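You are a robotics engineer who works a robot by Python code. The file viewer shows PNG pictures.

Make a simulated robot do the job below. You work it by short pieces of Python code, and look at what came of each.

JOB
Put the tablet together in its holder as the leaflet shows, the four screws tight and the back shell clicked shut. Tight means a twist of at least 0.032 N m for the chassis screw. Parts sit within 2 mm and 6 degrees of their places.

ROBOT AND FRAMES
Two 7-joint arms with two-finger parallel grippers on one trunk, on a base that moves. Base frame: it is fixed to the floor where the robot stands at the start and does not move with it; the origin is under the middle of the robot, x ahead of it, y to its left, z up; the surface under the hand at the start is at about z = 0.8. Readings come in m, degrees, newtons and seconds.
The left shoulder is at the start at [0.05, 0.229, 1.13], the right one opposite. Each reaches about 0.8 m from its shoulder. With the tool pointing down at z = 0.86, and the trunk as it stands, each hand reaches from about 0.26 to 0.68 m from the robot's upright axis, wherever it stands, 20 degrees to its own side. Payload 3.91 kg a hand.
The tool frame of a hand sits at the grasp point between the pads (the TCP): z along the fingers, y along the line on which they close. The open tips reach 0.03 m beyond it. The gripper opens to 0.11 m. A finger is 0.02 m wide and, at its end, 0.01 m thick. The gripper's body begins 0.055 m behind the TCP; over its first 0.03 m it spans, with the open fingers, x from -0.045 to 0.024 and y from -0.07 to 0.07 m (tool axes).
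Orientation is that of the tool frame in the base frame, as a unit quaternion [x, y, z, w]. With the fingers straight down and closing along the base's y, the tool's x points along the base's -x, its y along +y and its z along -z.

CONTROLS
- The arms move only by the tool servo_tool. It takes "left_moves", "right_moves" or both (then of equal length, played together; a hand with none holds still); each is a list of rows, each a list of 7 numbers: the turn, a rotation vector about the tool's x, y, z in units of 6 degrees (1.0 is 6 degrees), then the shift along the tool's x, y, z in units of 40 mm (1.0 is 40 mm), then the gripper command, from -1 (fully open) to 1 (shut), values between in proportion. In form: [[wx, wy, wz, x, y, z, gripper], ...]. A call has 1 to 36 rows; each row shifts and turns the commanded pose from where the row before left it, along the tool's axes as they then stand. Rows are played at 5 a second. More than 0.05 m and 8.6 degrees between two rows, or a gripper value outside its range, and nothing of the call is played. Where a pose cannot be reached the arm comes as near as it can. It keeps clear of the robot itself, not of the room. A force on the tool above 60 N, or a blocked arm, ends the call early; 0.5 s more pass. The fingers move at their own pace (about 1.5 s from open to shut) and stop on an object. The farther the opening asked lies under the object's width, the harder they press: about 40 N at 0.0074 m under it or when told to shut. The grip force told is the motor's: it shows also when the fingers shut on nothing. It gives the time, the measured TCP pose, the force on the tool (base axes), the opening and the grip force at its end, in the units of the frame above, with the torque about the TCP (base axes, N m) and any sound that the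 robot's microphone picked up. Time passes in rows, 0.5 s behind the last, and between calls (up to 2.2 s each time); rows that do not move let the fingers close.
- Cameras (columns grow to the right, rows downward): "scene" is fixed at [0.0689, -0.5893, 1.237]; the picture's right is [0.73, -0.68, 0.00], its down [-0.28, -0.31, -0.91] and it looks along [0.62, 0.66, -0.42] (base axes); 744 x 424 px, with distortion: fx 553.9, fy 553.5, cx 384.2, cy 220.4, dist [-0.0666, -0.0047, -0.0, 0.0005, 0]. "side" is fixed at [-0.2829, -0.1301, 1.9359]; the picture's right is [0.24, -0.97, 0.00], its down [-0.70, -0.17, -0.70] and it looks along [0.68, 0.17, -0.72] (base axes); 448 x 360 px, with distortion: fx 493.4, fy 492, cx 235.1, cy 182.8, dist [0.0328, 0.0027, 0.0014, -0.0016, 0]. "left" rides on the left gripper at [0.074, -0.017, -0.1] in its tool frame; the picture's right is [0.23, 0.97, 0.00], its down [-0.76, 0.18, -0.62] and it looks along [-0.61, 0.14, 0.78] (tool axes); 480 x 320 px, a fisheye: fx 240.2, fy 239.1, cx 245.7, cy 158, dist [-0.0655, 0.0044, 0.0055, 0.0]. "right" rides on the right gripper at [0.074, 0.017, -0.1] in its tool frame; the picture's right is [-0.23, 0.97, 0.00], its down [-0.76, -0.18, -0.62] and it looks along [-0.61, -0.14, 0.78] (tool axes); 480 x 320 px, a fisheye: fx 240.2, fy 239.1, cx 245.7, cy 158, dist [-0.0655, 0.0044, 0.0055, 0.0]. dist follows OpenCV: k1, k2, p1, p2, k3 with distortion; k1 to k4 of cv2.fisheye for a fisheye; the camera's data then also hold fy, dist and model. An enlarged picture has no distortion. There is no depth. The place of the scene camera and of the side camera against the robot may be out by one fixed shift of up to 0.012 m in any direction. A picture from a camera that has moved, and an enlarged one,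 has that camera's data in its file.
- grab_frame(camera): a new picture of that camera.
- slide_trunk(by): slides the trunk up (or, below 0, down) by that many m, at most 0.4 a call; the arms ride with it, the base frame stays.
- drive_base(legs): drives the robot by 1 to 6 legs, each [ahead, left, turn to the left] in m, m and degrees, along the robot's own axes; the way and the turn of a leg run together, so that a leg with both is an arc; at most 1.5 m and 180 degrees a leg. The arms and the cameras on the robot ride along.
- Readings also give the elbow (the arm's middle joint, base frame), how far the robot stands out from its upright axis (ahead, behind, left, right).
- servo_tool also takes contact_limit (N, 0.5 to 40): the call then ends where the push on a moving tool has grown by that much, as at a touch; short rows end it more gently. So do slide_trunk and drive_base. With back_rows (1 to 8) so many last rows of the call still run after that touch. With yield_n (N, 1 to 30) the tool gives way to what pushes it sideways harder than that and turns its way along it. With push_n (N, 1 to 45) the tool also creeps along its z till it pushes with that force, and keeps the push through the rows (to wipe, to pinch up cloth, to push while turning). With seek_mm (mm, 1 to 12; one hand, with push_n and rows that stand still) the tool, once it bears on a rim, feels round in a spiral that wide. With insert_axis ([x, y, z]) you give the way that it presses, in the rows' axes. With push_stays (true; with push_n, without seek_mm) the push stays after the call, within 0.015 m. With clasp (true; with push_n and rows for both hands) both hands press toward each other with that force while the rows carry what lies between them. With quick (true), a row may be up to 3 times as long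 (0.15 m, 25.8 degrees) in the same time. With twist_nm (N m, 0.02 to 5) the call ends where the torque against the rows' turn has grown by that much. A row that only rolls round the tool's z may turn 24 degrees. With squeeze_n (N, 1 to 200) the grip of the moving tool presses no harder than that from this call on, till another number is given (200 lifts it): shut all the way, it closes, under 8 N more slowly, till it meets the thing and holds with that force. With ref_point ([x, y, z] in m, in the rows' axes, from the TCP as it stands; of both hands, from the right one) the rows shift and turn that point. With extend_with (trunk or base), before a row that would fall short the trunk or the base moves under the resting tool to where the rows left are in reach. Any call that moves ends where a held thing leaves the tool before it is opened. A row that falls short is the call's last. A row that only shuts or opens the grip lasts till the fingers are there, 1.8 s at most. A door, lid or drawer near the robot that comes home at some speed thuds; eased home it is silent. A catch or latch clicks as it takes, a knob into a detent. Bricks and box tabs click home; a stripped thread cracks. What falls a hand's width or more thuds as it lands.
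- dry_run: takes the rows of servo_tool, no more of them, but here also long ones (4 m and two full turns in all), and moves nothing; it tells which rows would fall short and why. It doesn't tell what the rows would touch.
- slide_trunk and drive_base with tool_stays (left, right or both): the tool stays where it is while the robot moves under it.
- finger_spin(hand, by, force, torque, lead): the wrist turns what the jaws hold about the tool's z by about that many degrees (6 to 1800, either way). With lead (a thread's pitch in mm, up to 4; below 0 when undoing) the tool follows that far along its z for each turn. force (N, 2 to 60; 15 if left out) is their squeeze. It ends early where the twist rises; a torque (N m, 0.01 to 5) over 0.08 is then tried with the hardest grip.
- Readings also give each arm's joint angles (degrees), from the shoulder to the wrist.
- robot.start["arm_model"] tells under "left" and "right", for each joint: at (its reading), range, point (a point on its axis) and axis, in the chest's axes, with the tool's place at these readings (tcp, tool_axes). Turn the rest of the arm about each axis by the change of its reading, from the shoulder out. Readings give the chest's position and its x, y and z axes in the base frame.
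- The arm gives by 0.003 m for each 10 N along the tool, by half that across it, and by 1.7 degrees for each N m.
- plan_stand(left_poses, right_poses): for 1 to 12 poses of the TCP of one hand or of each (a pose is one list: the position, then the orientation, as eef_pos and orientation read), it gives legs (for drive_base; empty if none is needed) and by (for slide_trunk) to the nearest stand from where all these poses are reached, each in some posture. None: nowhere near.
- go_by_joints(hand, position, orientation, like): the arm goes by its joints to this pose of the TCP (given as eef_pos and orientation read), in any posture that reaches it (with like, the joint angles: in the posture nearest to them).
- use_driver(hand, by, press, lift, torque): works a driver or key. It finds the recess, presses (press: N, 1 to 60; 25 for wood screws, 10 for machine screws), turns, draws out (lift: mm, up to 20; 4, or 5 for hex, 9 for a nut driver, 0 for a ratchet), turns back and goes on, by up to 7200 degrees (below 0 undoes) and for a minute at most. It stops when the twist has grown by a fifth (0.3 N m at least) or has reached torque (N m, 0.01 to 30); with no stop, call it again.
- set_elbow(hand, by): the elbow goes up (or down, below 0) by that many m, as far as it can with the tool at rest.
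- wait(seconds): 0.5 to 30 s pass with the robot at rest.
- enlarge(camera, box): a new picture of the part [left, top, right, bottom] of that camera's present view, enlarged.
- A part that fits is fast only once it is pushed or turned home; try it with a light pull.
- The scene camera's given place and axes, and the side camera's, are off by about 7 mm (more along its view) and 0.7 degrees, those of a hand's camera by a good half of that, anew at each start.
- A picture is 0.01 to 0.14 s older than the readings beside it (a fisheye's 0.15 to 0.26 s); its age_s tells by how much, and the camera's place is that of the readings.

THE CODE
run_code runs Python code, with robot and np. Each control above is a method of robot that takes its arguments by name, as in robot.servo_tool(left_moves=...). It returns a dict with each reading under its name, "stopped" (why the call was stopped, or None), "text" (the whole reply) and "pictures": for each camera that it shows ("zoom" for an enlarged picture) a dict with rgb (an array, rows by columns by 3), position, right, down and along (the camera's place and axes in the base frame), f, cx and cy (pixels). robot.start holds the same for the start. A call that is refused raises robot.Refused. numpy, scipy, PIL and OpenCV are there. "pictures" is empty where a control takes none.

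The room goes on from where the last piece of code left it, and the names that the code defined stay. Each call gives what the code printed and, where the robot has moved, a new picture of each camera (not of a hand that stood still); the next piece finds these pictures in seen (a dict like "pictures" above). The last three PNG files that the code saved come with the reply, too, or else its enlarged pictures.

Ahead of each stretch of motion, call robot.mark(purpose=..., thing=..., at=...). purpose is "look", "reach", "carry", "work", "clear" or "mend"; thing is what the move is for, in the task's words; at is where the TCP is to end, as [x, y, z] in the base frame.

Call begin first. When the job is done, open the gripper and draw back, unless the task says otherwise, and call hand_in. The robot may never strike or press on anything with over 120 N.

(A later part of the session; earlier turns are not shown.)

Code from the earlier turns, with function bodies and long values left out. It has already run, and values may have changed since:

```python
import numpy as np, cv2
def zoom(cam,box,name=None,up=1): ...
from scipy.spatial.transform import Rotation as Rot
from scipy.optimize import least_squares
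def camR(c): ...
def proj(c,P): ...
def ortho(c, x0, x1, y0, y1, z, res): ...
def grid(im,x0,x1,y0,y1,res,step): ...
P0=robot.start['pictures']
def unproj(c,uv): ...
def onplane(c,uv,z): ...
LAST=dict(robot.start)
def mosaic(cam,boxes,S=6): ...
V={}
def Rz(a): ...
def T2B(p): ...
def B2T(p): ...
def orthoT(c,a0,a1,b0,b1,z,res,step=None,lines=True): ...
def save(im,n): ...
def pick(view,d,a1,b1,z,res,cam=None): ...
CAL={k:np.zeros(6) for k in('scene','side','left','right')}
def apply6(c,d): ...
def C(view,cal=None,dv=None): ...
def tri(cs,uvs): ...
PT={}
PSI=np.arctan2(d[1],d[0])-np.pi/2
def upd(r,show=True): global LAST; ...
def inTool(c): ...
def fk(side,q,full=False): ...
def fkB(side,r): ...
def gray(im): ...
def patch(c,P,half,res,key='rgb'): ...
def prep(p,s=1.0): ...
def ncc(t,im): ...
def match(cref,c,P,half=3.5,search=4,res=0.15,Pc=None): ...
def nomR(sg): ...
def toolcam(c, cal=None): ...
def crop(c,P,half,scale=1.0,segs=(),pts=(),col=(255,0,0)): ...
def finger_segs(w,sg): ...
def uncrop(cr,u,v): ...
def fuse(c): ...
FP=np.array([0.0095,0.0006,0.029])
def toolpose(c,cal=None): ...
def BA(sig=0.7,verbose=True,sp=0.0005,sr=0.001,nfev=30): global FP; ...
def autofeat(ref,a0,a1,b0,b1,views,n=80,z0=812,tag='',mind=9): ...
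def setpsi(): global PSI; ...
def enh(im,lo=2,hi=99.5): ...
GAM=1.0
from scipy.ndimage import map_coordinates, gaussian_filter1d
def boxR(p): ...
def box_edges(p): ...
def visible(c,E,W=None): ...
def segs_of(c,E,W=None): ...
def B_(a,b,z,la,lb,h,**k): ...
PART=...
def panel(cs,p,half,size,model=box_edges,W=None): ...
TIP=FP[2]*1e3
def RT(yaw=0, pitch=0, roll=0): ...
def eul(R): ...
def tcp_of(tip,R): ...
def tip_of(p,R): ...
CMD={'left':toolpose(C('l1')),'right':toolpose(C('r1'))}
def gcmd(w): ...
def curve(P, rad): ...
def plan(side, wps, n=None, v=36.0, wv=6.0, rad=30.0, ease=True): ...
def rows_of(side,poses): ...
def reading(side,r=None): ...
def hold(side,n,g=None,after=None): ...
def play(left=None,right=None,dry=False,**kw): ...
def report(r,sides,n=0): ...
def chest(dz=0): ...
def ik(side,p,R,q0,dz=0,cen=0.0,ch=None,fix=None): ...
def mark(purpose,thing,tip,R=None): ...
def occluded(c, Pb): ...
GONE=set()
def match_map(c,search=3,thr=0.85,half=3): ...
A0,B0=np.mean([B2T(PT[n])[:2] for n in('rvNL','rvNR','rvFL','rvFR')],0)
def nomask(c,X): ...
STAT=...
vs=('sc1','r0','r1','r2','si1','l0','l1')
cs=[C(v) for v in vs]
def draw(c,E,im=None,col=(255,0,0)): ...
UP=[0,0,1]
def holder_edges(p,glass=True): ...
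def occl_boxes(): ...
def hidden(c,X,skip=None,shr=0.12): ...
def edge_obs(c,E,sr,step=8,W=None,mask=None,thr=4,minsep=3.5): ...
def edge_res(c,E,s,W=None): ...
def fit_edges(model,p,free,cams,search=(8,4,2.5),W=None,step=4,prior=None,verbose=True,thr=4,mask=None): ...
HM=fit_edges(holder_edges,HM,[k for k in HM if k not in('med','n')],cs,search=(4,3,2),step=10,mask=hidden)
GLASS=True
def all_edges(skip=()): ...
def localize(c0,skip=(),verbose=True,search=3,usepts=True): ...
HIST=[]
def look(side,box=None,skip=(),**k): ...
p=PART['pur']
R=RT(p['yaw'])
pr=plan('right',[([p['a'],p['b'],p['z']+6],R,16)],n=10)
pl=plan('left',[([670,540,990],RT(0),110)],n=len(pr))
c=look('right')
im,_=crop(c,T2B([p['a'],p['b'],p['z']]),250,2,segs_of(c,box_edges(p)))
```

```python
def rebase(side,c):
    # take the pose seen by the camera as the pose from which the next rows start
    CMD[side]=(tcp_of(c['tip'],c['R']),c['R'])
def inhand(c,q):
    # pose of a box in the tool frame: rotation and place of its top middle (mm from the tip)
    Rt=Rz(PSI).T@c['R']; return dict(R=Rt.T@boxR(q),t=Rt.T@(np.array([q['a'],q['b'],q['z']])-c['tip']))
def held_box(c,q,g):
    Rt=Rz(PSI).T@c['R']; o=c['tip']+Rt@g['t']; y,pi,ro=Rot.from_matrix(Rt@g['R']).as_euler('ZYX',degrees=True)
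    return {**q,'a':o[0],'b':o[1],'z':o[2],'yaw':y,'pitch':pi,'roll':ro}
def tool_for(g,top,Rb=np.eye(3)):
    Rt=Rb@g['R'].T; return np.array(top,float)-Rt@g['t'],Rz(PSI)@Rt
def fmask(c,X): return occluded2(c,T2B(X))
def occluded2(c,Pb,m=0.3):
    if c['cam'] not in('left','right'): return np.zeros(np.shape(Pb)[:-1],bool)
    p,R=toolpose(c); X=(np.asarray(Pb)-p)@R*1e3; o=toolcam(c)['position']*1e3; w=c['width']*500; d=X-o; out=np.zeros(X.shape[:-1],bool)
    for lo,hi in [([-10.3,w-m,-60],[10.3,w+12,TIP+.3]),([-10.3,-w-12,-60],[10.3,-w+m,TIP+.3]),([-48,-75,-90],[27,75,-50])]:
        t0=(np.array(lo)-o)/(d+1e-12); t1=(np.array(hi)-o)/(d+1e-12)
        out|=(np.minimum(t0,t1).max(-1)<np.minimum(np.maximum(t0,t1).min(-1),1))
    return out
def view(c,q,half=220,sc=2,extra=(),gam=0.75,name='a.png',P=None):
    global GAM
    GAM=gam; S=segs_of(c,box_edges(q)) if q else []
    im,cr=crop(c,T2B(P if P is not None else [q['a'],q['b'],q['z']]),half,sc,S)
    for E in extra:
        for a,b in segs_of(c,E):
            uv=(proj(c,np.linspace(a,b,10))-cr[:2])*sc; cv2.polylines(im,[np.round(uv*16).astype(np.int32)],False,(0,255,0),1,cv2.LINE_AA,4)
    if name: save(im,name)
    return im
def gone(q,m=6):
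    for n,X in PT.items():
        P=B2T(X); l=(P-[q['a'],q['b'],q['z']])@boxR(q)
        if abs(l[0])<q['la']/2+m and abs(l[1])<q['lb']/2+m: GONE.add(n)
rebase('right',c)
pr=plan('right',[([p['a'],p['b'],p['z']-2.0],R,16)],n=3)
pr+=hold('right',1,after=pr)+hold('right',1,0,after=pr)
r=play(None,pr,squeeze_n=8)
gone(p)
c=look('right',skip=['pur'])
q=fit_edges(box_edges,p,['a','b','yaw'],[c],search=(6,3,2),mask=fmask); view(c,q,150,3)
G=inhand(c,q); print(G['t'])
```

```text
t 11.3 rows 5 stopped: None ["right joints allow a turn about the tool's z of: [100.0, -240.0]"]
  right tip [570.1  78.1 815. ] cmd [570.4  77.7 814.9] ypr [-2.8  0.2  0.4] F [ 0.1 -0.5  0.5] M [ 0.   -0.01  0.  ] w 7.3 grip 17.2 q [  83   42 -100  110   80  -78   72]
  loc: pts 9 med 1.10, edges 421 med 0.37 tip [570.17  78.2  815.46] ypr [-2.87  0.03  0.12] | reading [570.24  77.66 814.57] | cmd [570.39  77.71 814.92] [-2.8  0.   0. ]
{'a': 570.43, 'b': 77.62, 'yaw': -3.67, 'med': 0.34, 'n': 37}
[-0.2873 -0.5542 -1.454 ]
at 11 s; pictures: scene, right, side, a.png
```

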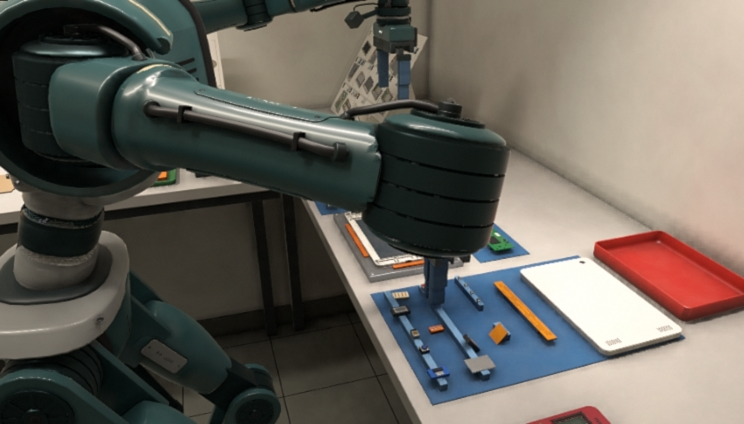

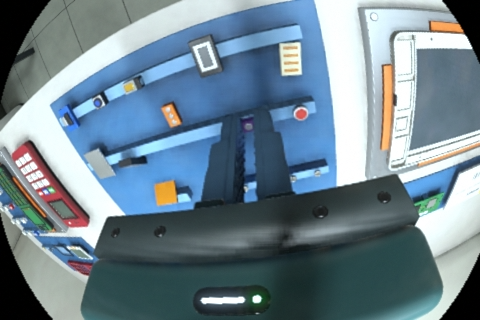

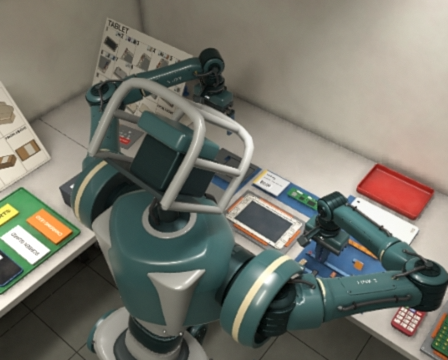

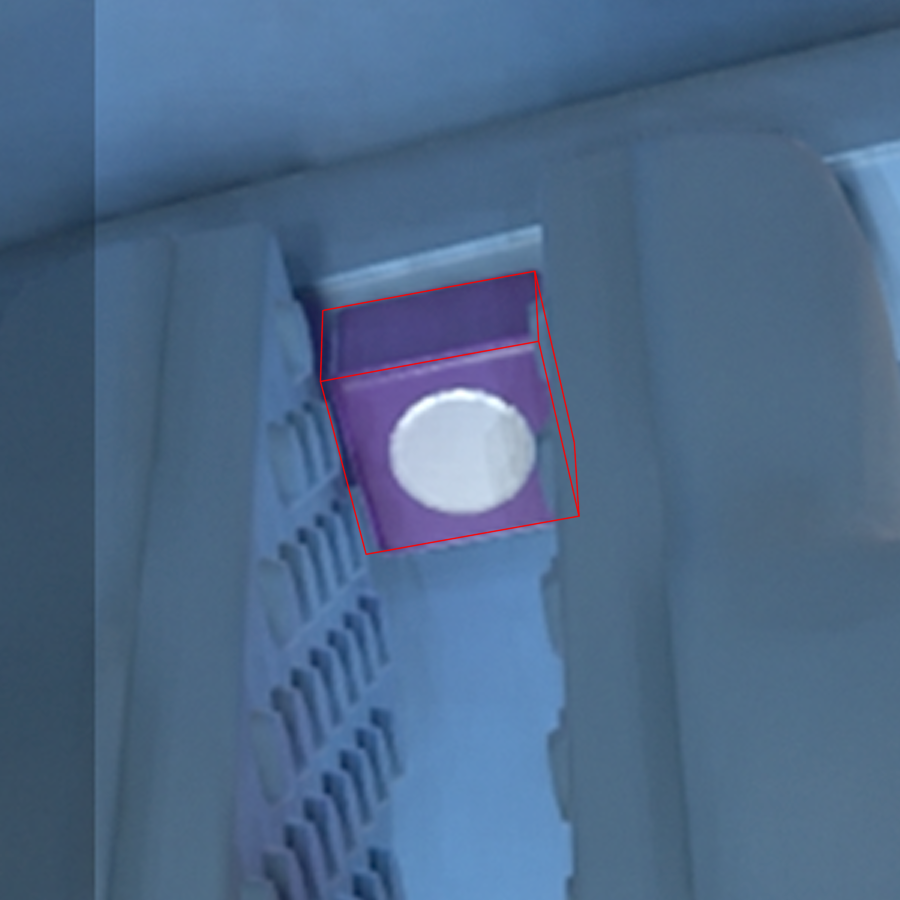

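```python
FA,FB=HM['fa'],HM['fb']; ZF=813.2; ZW=815.0
POCK=dict(cam=(44.5,89,10,10),pur=(28.5,89,8,8),ant=(5.5,89,22,13),org=(-22.5,89,17,9),jack=(-43.5,89,8,14),spkF=(40,-89,24,14),red=(15,-89,10,10),usb=(-10,-89,22,14),spkN=(-40,-89,24,14))
def pk(k): u,v,la,lb=POCK[k]; return FA+u,FB+v
def pocket_edges(k,cl=0.25,t=1.4):
    u,v,la,lb=POCK[k]
    return np.vstack([box_edges(B_(FA+u,FB+v,ZW,la+2*cl+2*t,lb+2*cl+2*t,ZW-ZF)),box_edges(B_(FA+u,FB+v,ZF,la+2*cl,lb+2*cl,.1,toponly=1))])
cg=c; PART['pur']['held']=1; PART['pur']['h']=5.6
G['t'][1]=-0.15; G['R']=np.diag([-1.,1,-1])
rebase('right',c)
a,b=pk('pur'); tip,R=tool_for(G,[a,b,ZW+2.5+5.6])
mark('carry','purple sensor',tip-[0,0,3.5],R)
t0=c['tip']
pr=plan('right',[([t0[0],t0[1],858],None,0),([tip[0],tip[1],858],R,0),(tip,R,0)],v=32)
r=play(None,pr)
c=look('right')
q=held_box(c,PART['pur'],G); print({k:round(q[k],2) for k in('a','b','z','yaw')},a,b)
view(c,q,260,2.2,extra=[pocket_edges(k) for k in('pur','cam','ant')])
```

```text
t 14.6 rows 14 stopped: None ["right joints allow a turn about the tool's z of: [100.0, -240.0]"]
  right tip [609.6 373.2 823. ] cmd [611.2 373.3 821.6] ypr [0.3 0.4 0. ] F [ 0.1 -0.7 -0.3] M [-0.   -0.01  0.01] w 7.3 grip 16.8 q [ 80 -13 -96  59  84 -82  72]
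  loc: pts 8 med 3.70, edges 220 med 0.37 tip [610.1  372.66 822.82] ypr [0.43 0.89 0.31] | reading [609.43 372.7  822.49] | cmd [611.24 373.28 821.65] [0. 0. 0.]
{'a': np.float64(610.41), 'b': np.float64(372.51), 'z': np.float64(824.27), 'yaw': np.float64(0.43)} 611.5255018071321 373.1332011911759
at 15 s; pictures: scene, right, side, a.png
```

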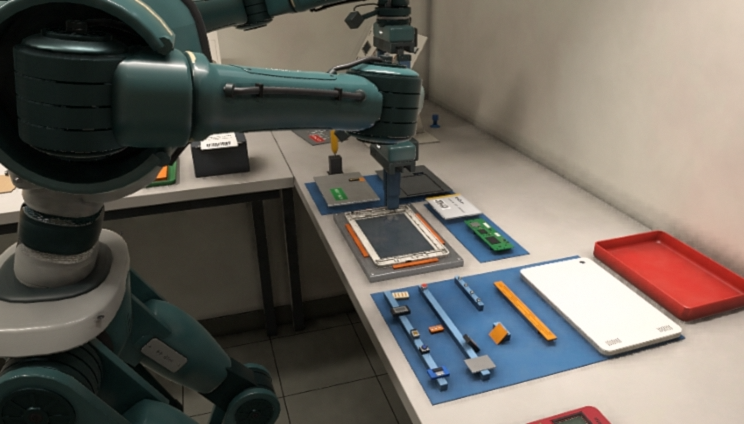

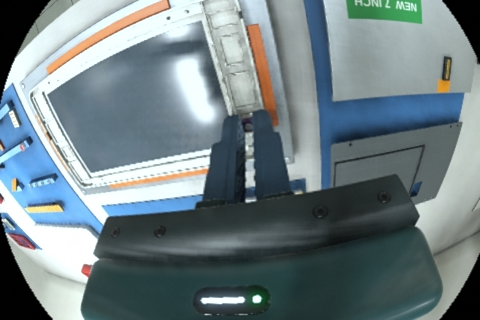

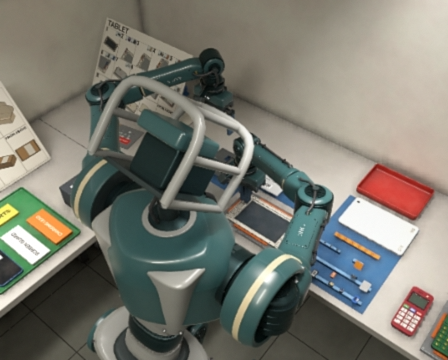

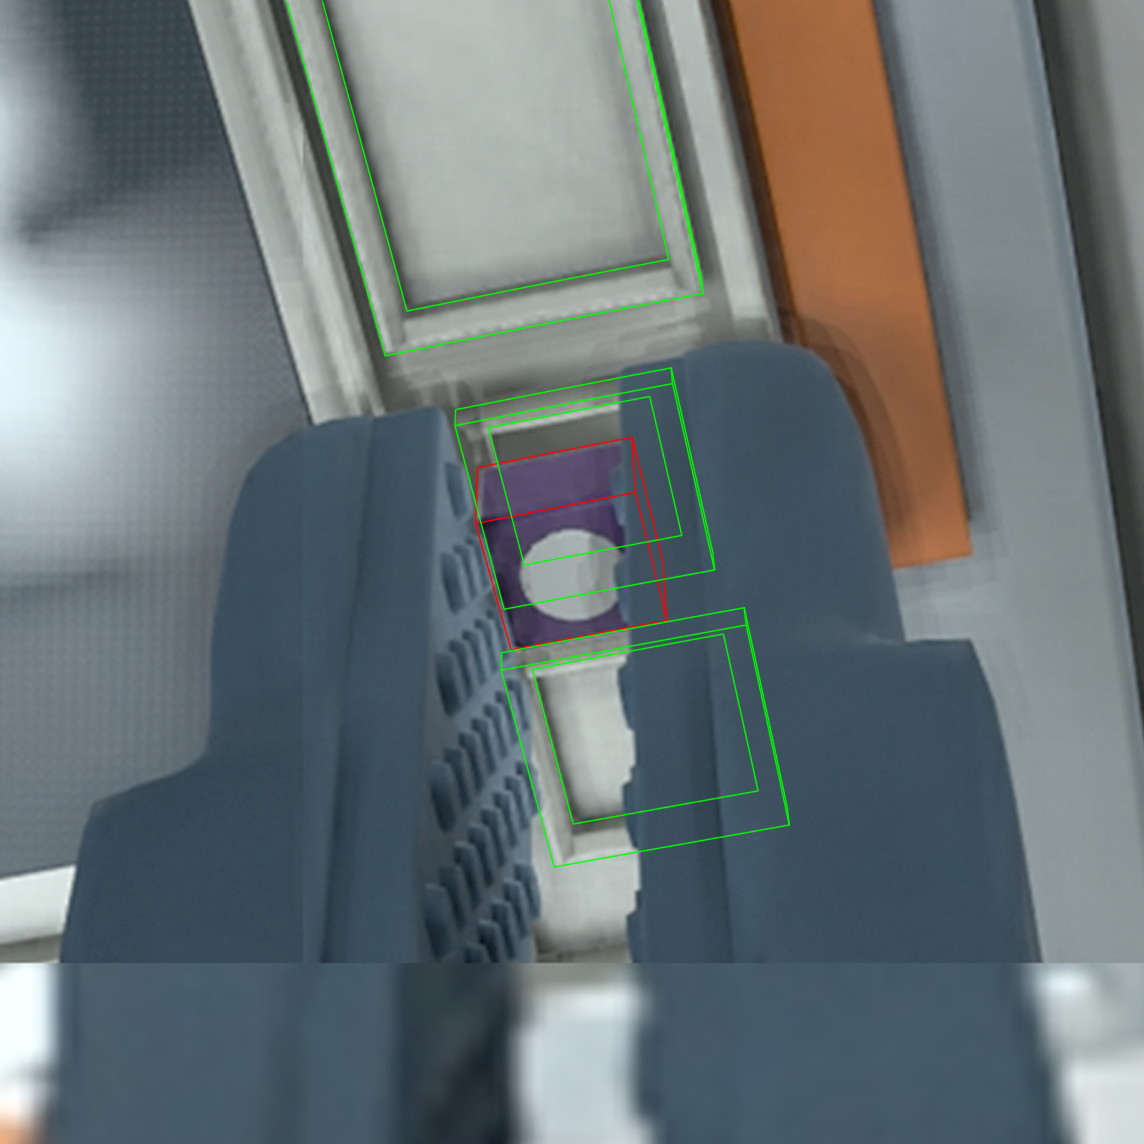

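```python
c1=c
m=fuse(mosaic('right',[[72,0,462,156]])); print(m['raw'][0],c1['raw'][0])
c=localize(C(m))
ob=match_map(c,search=1.5)
print([(n,B2T(PT[n]).round(0),(proj(c,PT[n])-u).round(1)) for n,u in ob.items()])
im=draw(c,holder_edges(HM)); im=draw(c,np.vstack([pocket_edges(k) for k in('pur','cam','ant','org','jack')]),im,(0,255,0))
save(im[0:940,700:1900],'a.png')
```

```text
[0.649  0.1326 0.9525] [0.649  0.1326 0.9525]
  loc: pts 11 med 3.02, edges 340 med 0.43 tip [610.13 372.65 822.66] ypr [0.41 0.65 0.13] | reading [609.43 372.7  822.49] | cmd [611.24 373.28 821.65] [0. 0. 0.]
[('chNR', array([648., 447., 812.]), array([-2.6,  0.4])), ('hNL', array([528., 342., 816.]), array([ 2.6, -0.2])), ('lb1', array([550., 511., 815.]), array([-5.8,  0.6])), ('lb2', array([549., 448., 815.]), array([-3.4, -0.3])), ('l0_500_2', array([528., 342., 816.]), array([ 2.8, -0.3])), ('l0_500_4', array([538., 359., 813.]), array([0.6, 1.6])), ('l1_495_2', array([577., 538., 815.]), array([-4.9,  1.5])), ('l1_495_7', array([649., 447., 812.]), array([-2.7,  0.4])), ('l1_495_8', array([548., 449., 815.]), array([-3.8, -0.3])), ('l1_495_9', array([550., 510., 815.]), array([-5.9,  0.5])), ('l1_495_14', array([647., 431., 812.]), array([-0.8, -2.9]))]
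at 15 s; pictures: a.png
```

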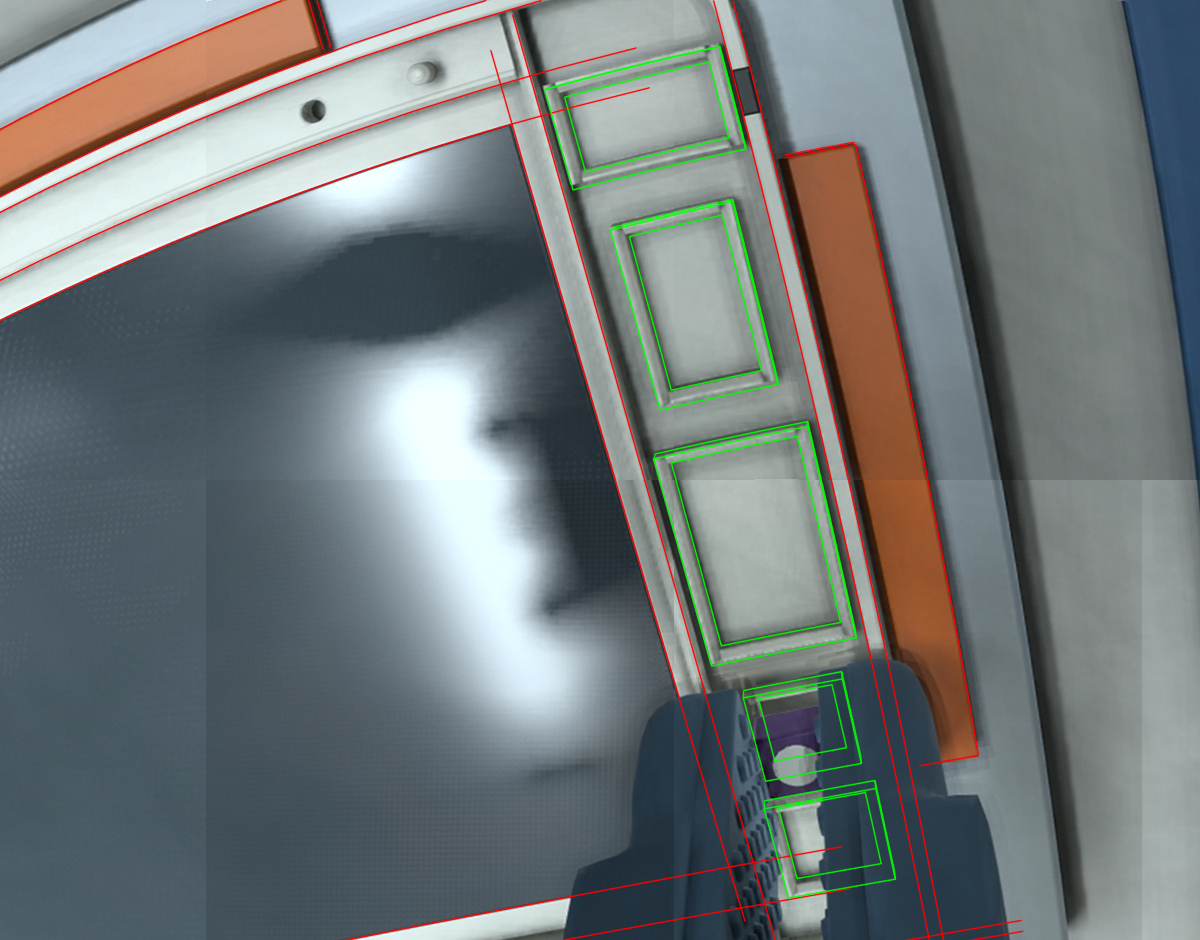

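```python
V['r3']=m
im=orthoT(c,548,606,358,388,ZW,0.045,2,lines=False); im2=orthoT(c,596,640,358,388,ZW,0.045,2,lines=False)
im2=np.vstack([im2,np.zeros((im.shape[0]-im2.shape[0],im2.shape[1],3),np.uint8)])
save(np.hstack([enh(im,1,99.7),im2]),'a.png'); print(B2T(c['position']))
```

```text
[532.9405 387.9765 957.9425]
at 15 s; pictures: a.png
```

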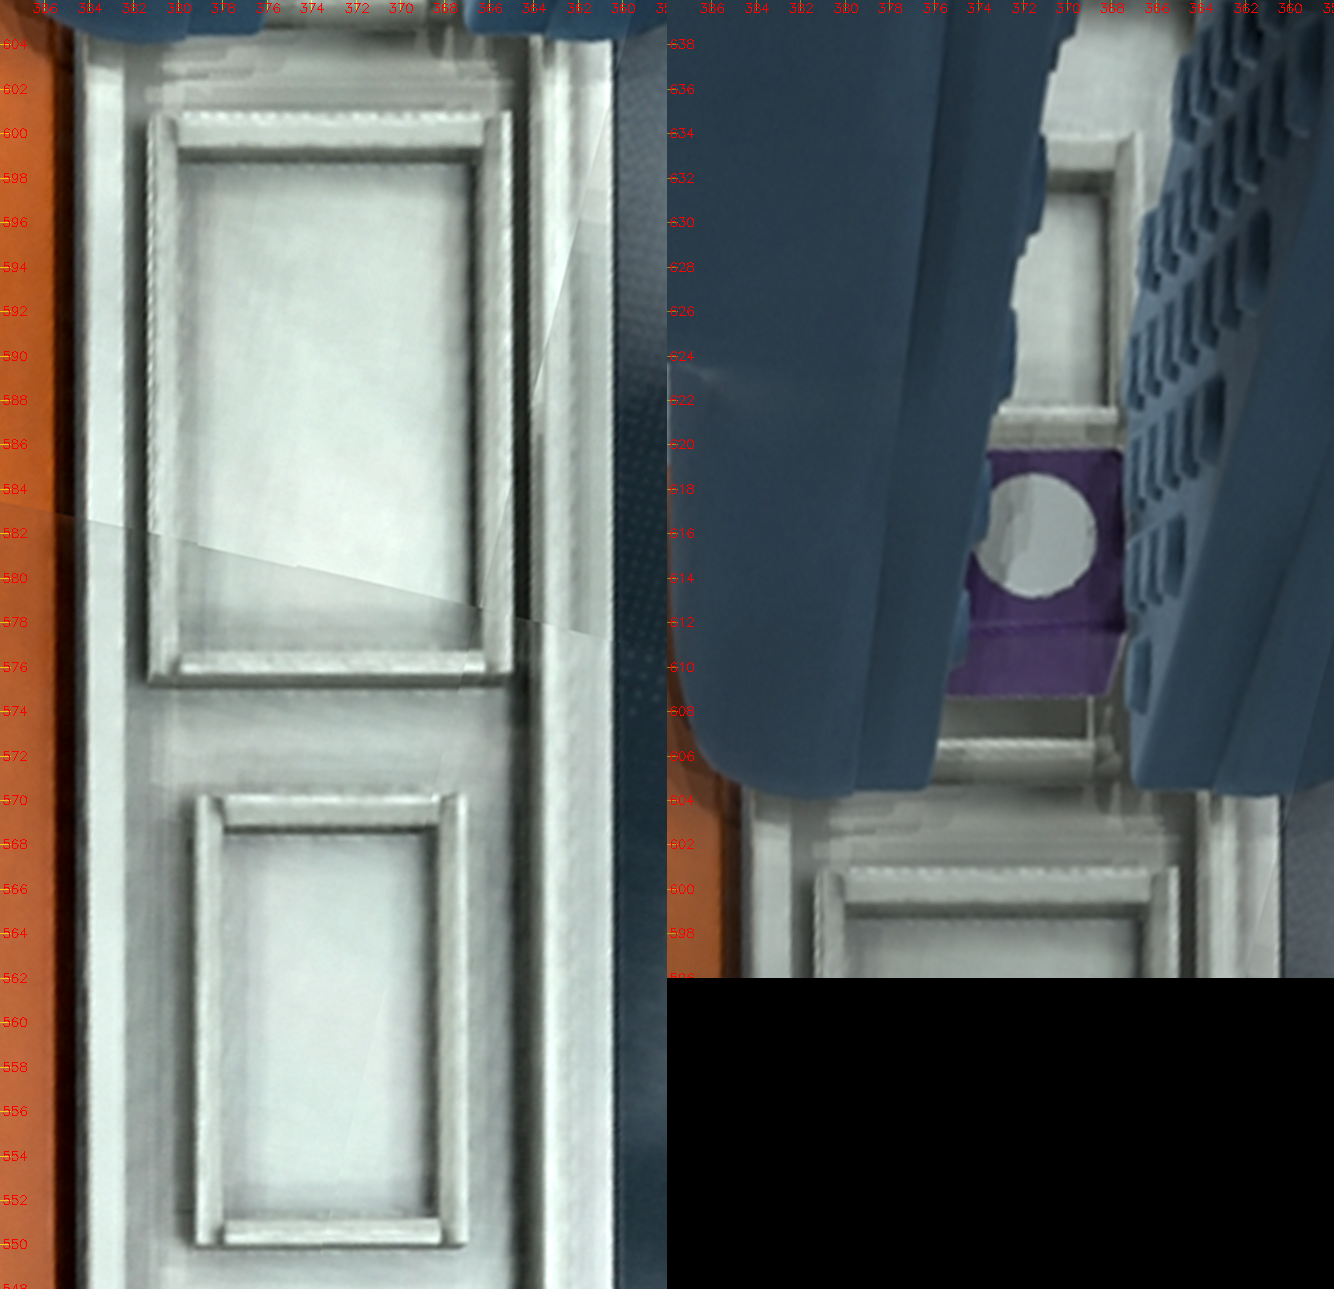

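```python
def pocket_edges(k,cl=0.4,t=1.2,loc=False):
    u,v,la,lb=POCK[k]
    E=box_edges(B_(FA+u,FB+v,ZW,la+2*cl+2*t,lb+2*cl+2*t,ZW-ZF,toponly=loc))
    return E if loc else np.vstack([E,box_edges(B_(FA+u,FB+v,ZF,la+2*cl,lb+2*cl,.1,toponly=1))])
for k in POCK: POCK[k]=(POCK[k][0]-0.15,)+POCK[k][1:]
def nudge(side,c,wps,n=None,holdn=2,R=None,**kw):
    rebase(side,c); pr=plan(side,[(w,R,None) for w in wps],n=n,rad=1.5,**kw); return pr+hold(side,holdn,after=pr)
q=held_box(c,PART['pur'],G); a,b=pk('pur'); d=np.array([a-q['a'],b-q['b'],0]); t0=c['tip']; print(d)
pr=nudge('right',c,[t0+d+[0,0,-1.5],np.r_[(t0+d)[:2],818.1]],n=4)
r=play(None,pr)
c=look('right',usepts=False)
q=held_box(c,PART['pur'],G); print({k:round(q[k],2) for k in('a','b','z','yaw')},a,b)
view(c,q,150,3,extra=[pocket_edges('pur')])
```

```text
[0.9399 0.6358 0.    ]
t 15.8 rows 6 stopped: None ["right joints allow a turn about the tool's z of: [100.0, -240.0]"]
  right tip [611.8 372.1 817. ] cmd [611.1 373.3 818.1] ypr [0.3 0.4 0. ] F [-0.   0.1 -0.1] M [ 0.02  0.04 -0.02] w 7.3 grip 16.9 q [ 80 -14 -96  58  84 -82  72]
  loc: pts 0 med 0.00, edges 211 med 0.21 tip [611.82 372.96 820.14] ypr [0.42 0.55 1.42] | reading [612.07 372.25 817.34] | cmd [611.07 373.28 818.1 ] [0.41 0.65 0.13]
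{'a': np.float64(612.12), 'b': np.float64(372.78), 'z': np.float64(821.58), 'yaw': np.float64(0.42)} 611.3755018071321 373.1332011911759
at 16 s; pictures: scene, right, side, a.png
```

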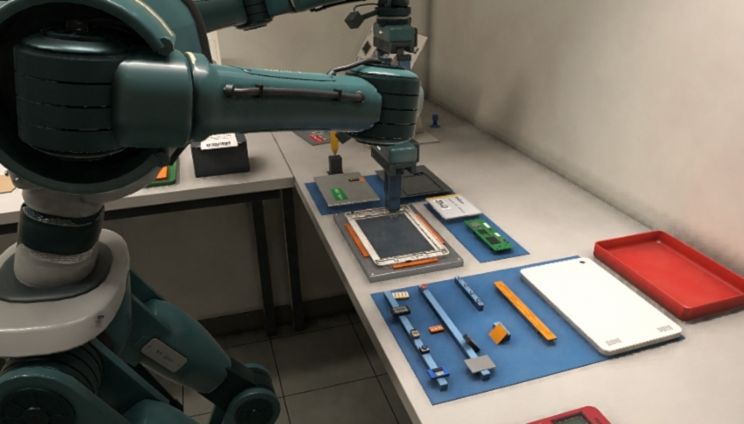

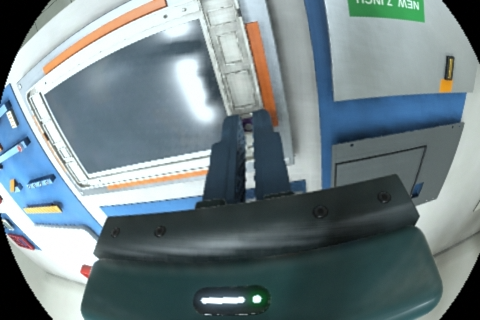

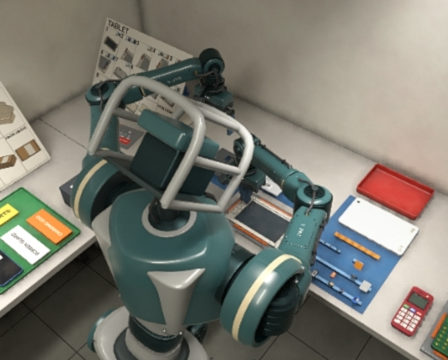

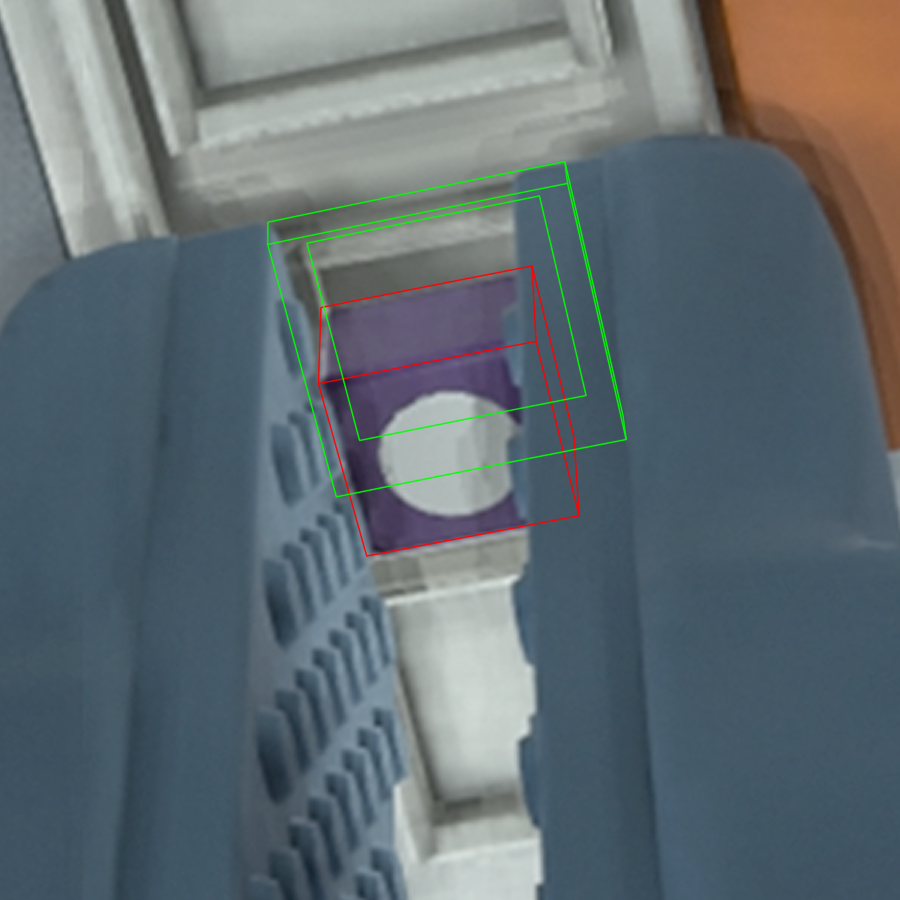

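```python
EMPTY=set(POCK)
def all_edges(skip=()):
    E=[holder_edges(HM,GLASS)]+[box_edges(STAT[k]) for k in('rail1','rail2','rail3')]+[pocket_edges(k,loc=True) for k in EMPTY]
    E+=[box_edges(q) for k,q in PART.items() if not q.get('held') and not q.get('noloc') and k not in skip and not q.get('round')]
    return np.vstack(E)
def coarse(c,E,rng=2.7,mask=None):
    f1,f2=visible(c,E); X=[];D=[]
    for e,a,b in zip(E,f1,f2):
        if max(a,b)<0.02: continue
        n=int(np.clip(np.linalg.norm(e[1]-e[0])*0.8/1.5,1,25)); t=(np.arange(n)+.5)/n*.8+.1
        X.append(e[0]+t[:,None]*(e[1]-e[0])); D.append(np.repeat([(e[1]-e[0])/np.linalg.norm(e[1]-e[0])],n,0))
    X=np.vstack(X); D=np.vstack(D); uv=proj(c,T2B(X)); H,Wd=c['rgb'].shape[:2]
    k=(uv[:,0]>20)&(uv[:,0]<Wd-20)&(uv[:,1]>20)&(uv[:,1]<H-20)&((T2B(X)-c['position'])@c['along']>0.02)
    k&=c['ok'][np.clip(uv[:,1],0,H-1).astype(int),np.clip(uv[:,0],0,Wd-1).astype(int)]; k&=~(mask or hidden)(c,X); X,D,uv=X[k],D[k],uv[k]
    tn=proj(c,T2B(X+0.01*D))-uv; tn/=np.linalg.norm(tn,axis=1,keepdims=True); nr=np.stack([-tn[:,1],tn[:,0]],1)
    J=np.stack([((proj(c,T2B(X-0.1*np.eye(3)[i]))-uv)*nr).sum(1)/0.1 for i in range(3)],1)
    o=np.arange(-70,70.1,1.); prof=0
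    for kk in(-3,0,3):
        q=(uv[:,None]+o[None,:,None]*nr[:,None]+kk*tn[:,None]).astype(np.float32); prof=prof+cv2.remap(c['rgb'],q[...,0],q[...,1],cv2.INTER_LINEAR).astype(float)/3
    g=np.linalg.norm(gaussian_filter1d(prof,1.0,axis=1,order=1),axis=2); g=gaussian_filter1d(np.sqrt(np.minimum(g,30)),1.3,axis=1)
    s=np.arange(-rng,rng+.01,0.27); Tt=np.stack(np.meshgrid(s,s,s,indexing='ij'),-1).reshape(-1,3)
    idx=np.clip(np.round(Tt@J.T+70).astype(int),0,140); sc=g[np.arange(len(X))[None],idx].mean(1)-0.01*(Tt**2).sum(1)
    return Tt[sc.argmax()]
def localize(c0,skip=(),verbose=True,usepts=False,sr_=0.0013,rng=2.7):
    E=all_edges(skip); p0,R0=toolpose(c0); t=coarse(c0,E,rng); d=np.r_[0,0,0,camR(c0)@T2B(t)]
    def pri(d): return np.r_[(toolpose(apply6(c0,d))[0]-p0)/0.0008,d[:3]/sr_]
    for sr in(5,4,3,3):
        S=edge_obs(apply6(c0,d),E,sr,10,mask=hidden); k=np.sqrt(min(1,150/max(len(S),1)))/0.8
        for it in range(4):
            r=edge_res(apply6(c0,d),E,S); w=k/np.sqrt(1+(r/(0.7 if sr<5 else 1.5))**2)
            f=lambda x:np.r_[edge_res(apply6(c0,x),E,S)*w,pri(x)]
            r0=f(d); J=np.stack([(f(d+1e-6*np.eye(6)[i])-r0)/1e-6 for i in range(6)],1); d=d-np.linalg.lstsq(J,r0,rcond=None)[0]
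    c=apply6(c0,d); p,R=toolpose(c); c['tip']=tip_of(p,R); c['R']=R
    if verbose: print('  loc: edges %d med %.2f'%(len(S),np.median(np.abs(edge_res(c,E,S)))),'tip',c['tip'].round(2),'ypr',eul(R).round(2),'| read',tip_of(p0,R0).round(1),eul(R0).round(2),'| cmd',tip_of(*CMD[c['cam']]).round(2))
    return c
RAW={}
def look(side,box=None,skip=(),**k):
    box=box or ([116,0,428,156] if side=='right' else [60,0,372,156])
    m=fuse(mosaic(side,[box])); RAW[side]=m; c=localize(C(m),skip,**k)
    HIST.append(dict(side=side,t=LAST['time'],tip=c['tip'],R=c['R'],read=toolpose(C(m)),cmd=CMD[side],q=LAST[side+'_joint angles']))
    return c
c3=localize(C('r3'))
c=look('right')
q=held_box(c,PART['pur'],G); print({k:round(q[k],2) for k in('a','b','z','yaw')},a,b)
view(c,q,150,3,extra=[pocket_edges('pur'),pocket_edges('ant'),pocket_edges('cam')])
```

```text
loc: edges 439 med 0.47 tip [610.09 372.66 822.78] ypr [0.41 0.37 0.13] | read [609.4 372.7 822.5] [0.32 0.33 0.01] | cmd [611.07 373.28 818.1 ]
  loc: edges 355 med 0.48 tip [611.9  372.91 819.02] ypr [0.35 0.35 0.08] | read [612.1 372.2 817.3] [0.3  0.28 0.01] | cmd [611.07 373.28 818.1 ]
{'a': np.float64(612.19), 'b': np.float64(372.76), 'z': np.float64(820.47), 'yaw': np.float64(0.35)} 611.3755018071321 373.1332011911759
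at 16 s; pictures: a.png
```

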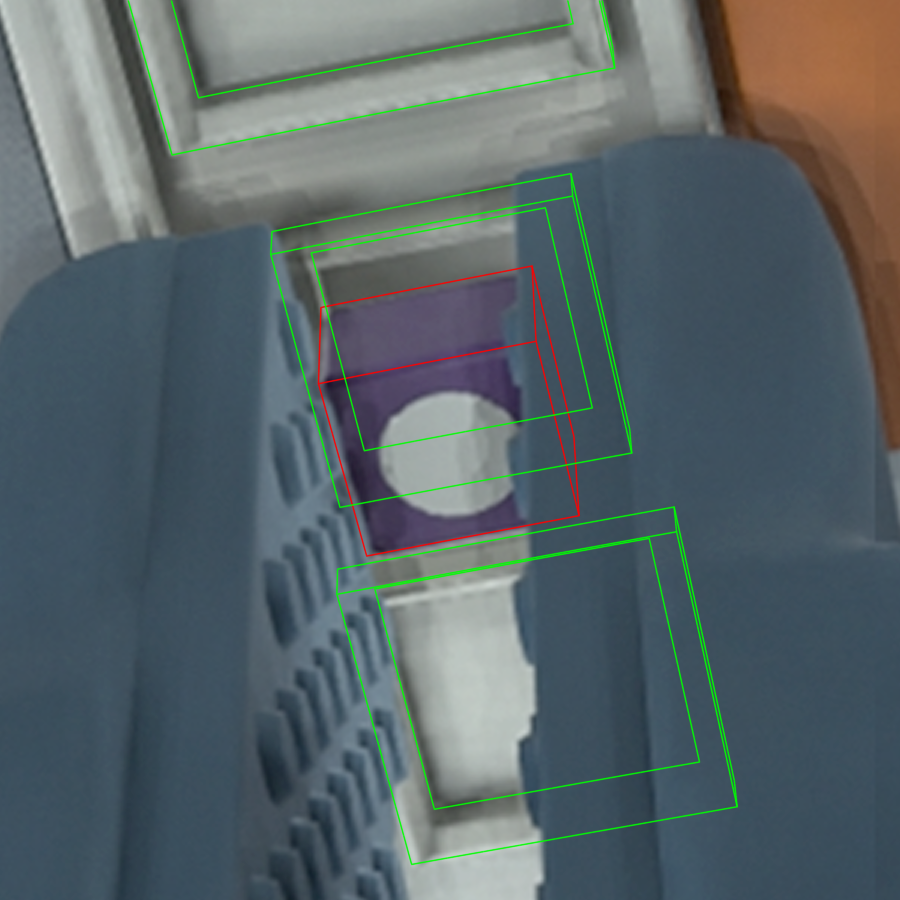

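```python
d=np.array([a-q['a'],b-q['b'],0]); t0=c['tip']; print(d)
pr=nudge('right',c,[t0+d+[0,0,-0.3],np.r_[(t0+d)[:2],817.3]],n=3)
r=play(None,pr)
c=look('right')
q=held_box(c,PART['pur'],G); print({k:round(q[k],2) for k in('a','b','z','yaw')},a,b)
view(c,q,150,3,extra=[pocket_edges('pur')])
```

```text
[-0.8167  0.3727  0.    ]
t 16.9 rows 5 stopped: None ["right joints allow a turn about the tool's z of: [100.0, -240.0]"]
  right tip [611.1 373.1 819.7] cmd [611.1 373.3 817.3] ypr [0.3 0.  0.2] F [1.6 0.8 4.7] M [ 0.06 -0.07  0.  ] w 7.3 grip 16.3 q [ 80 -13 -96  58  83 -82  72]
  loc: edges 342 med 0.49 tip [611.33 373.29 819.56] ypr [0.27 0.05 0.2 ] | read [610.2 373.7 819. ] [ 0.24 -0.01  0.16] | cmd [611.08 373.28 817.3 ]
{'a': np.float64(611.62), 'b': np.float64(373.13), 'z': np.float64(821.01), 'yaw': np.float64(0.27)} 611.3755018071321 373.1332011911759
at 17 s; pictures: scene, side, a.png
```

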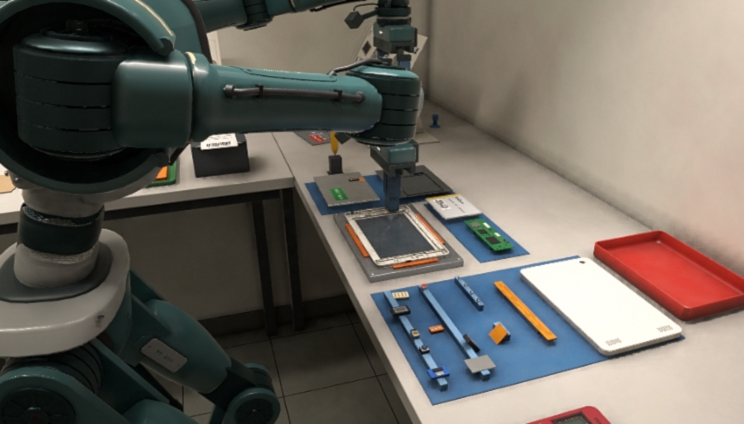

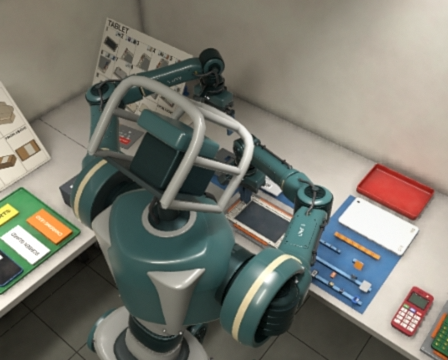

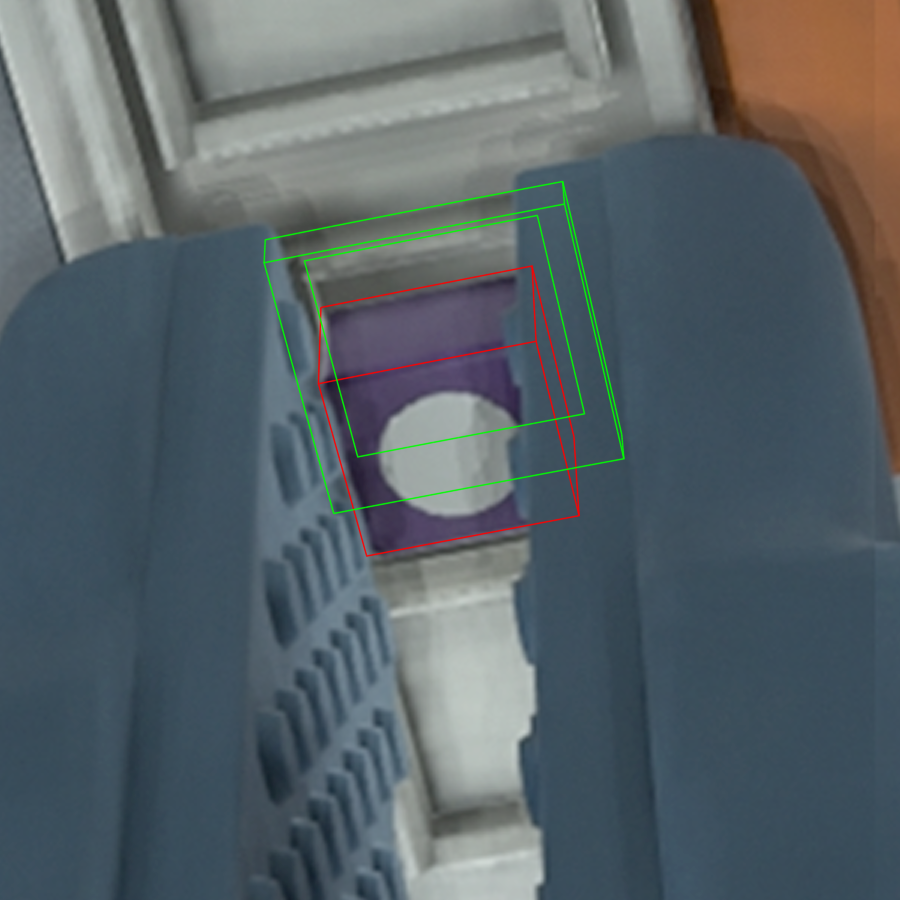

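```python
def tool_segs(c,w=None):
    p,R=toolpose(c); w=c['width'] if w is None else w; S=[]
    for sg in(1,-1):
        y=sg*(w/2+FP[1]); x=FP[0]; z=FP[2]
        for a_,b_ in(([x,y,z],[-x,y,z]),([x,y,z],[x,y,z-.015]),([-x,y,z],[-x,y,z-.015]),([x,y,z],[x,y+sg*.009,z]),([x,y+sg*.009,z],[-x,y+sg*.009,z])): S.append((p+R@np.array(a_),p+R@np.array(b_)))
    return S
def sclook(P,cam='scene',half=(50,30)):
    u,v=proj(P0[cam],T2B(P)); uv=proj(apply6(P0[cam],CAL[cam]),T2B(P)); u,v=uv
    return C(mosaic(cam,[[u-half[0],v-half[1],u+half[0],v+half[1]]]))
cprev=c
c=look('right')
s=sclook(c['tip'])
GAM=0.7
im,_=crop(s,T2B(c['tip']),110,5,tool_segs(c)+segs_of(s,box_edges(held_box(c,PART['pur'],G))))
im2,_=crop(s,T2B(c['tip']),110,5)
save(np.vstack([im[300:800],im2[300:800]]),'a.png')
```

```text
loc: edges 342 med 0.49 tip [611.33 373.29 819.56] ypr [0.27 0.05 0.2 ] | read [610.2 373.7 819. ] [ 0.24 -0.01  0.16] | cmd [611.08 373.28 817.3 ]
at 17 s; pictures: a.png
```

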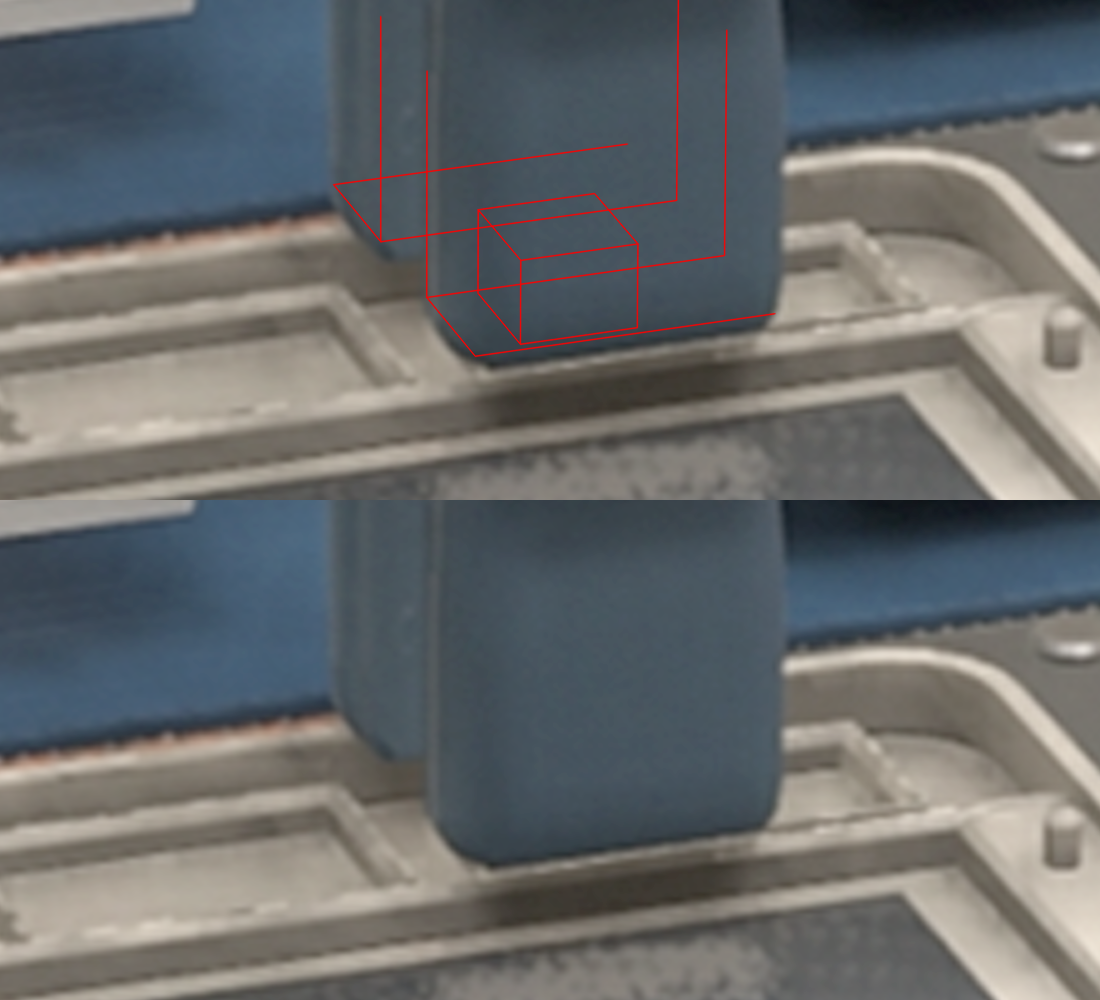

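```python
V['r4']=RAW['right']; V['sc4']=mosaic('scene',[[330,185,460,245]])
def resid_table(c,E,names):
    S=edge_obs(c,E,7,10,mask=hidden); r=edge_res(c,E,S)/np.sqrt(S[:,6])
    for i in range(len(E)):
        k=S[:,0]==i
        if k.sum()>3:
            e=E[i]; X=e[0]+S[k,1].mean()*(e[1]-e[0]); nr=S[k,4:6].mean(0); n3=np.cross(e[1]-e[0],[0,0,1.]); n3=np.abs(n3/np.linalg.norm(n3))
            pm=(proj(c,T2B(X+n3*.1))-proj(c,T2B(X)))@nr/.1
            print(i,(X-[FA,FB,0]).round(1),'axis','a' if n3[0]>.5 else 'b','n',k.sum(),'seen-model mm %.2f'%(-np.median(r[k])/pm),'sd %.1f'%r[k].std())
resid_table(c,all_edges(),None)
ob=match_map(c,search=1.5)
print([(n,B2T(PT[n]).round(0),(proj(c,PT[n])-u).round(1)) for n,u in ob.items()])
save(np.zeros((8,8,3),np.uint8),'a.png')
```

```text
1 [  0.  108.1 814.5] axis b n 50 seen-model mm -0.03 sd 0.2
11 [-36.1 104.6 811.7] axis a n 5 seen-model mm 0.52 sd 0.0
15 [-16.5  98.4 817.9] axis b n 40 seen-model mm 0.13 sd 1.6
16 [ 46.5  38.4 812.9] axis a n 8 seen-model mm 0.72 sd 0.8
17 [-12.5  75.9 812.9] axis b n 43 seen-model mm -0.02 sd 0.2
20 [-14.7  79.4 815.5] axis b n 41 seen-model mm 0.07 sd 0.2
21 [-68.1  36.1 814.5] axis a n 15 seen-model mm 0.18 sd 0.1
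33 [-60.2  46.9 817.9] axis a n 16 seen-model mm 0.02 sd 0.1
37 [-46.5  43.2 812.9] axis a n 24 seen-model mm -0.10 sd 0.7
90 [-38.  89. 815.] axis a n 14 seen-model mm -0.45 sd 0.1
93 [-43.6  80.4 815. ] axis b n 8 seen-model mm -0.08 sd 0.0
98 [ 18.  89. 815.] axis a n 11 seen-model mm 0.21 sd 0.2
100 [ -7.2  89.  815. ] axis a n 12 seen-model mm -0.00 sd 0.1
101 [  5.4  80.9 815. ] axis b n 17 seen-model mm -0.04 sd 0.1
102 [-12.5  89.  815. ] axis a n 9 seen-model mm -0.22 sd 0.3
104 [-32.8  89.  815. ] axis a n 10 seen-model mm -0.28 sd 0.0
105 [-22.6  82.9 815. ] axis b n 15 seen-model mm -0.03 sd 0.1
[('chNR', array([648., 447., 812.]), array([-3.8, -6.8])), ('hNL', array([528., 342., 816.]), array([2.8, 0.9])), ('lb1', array([550., 511., 815.]), array([-8.1, -5.4])), ('lb2', array([549., 448., 815.]), array([-5.8, -4.8])), ('l0_500_2', array([528., 342., 816.]), array([3. , 0.8])), ('l0_500_4', array([538., 359., 813.]), array([0.2, 2.8])), ('l1_495_7', array([649., 447., 812.]), array([-3.9, -6.8])), ('l1_495_8', array([548., 449., 815.]), array([-6.1, -4.8])), ('l1_495_9', array([550., 510., 815.]), array([-8.1, -5.5]))]
at 17 s; pictures: a.png
```

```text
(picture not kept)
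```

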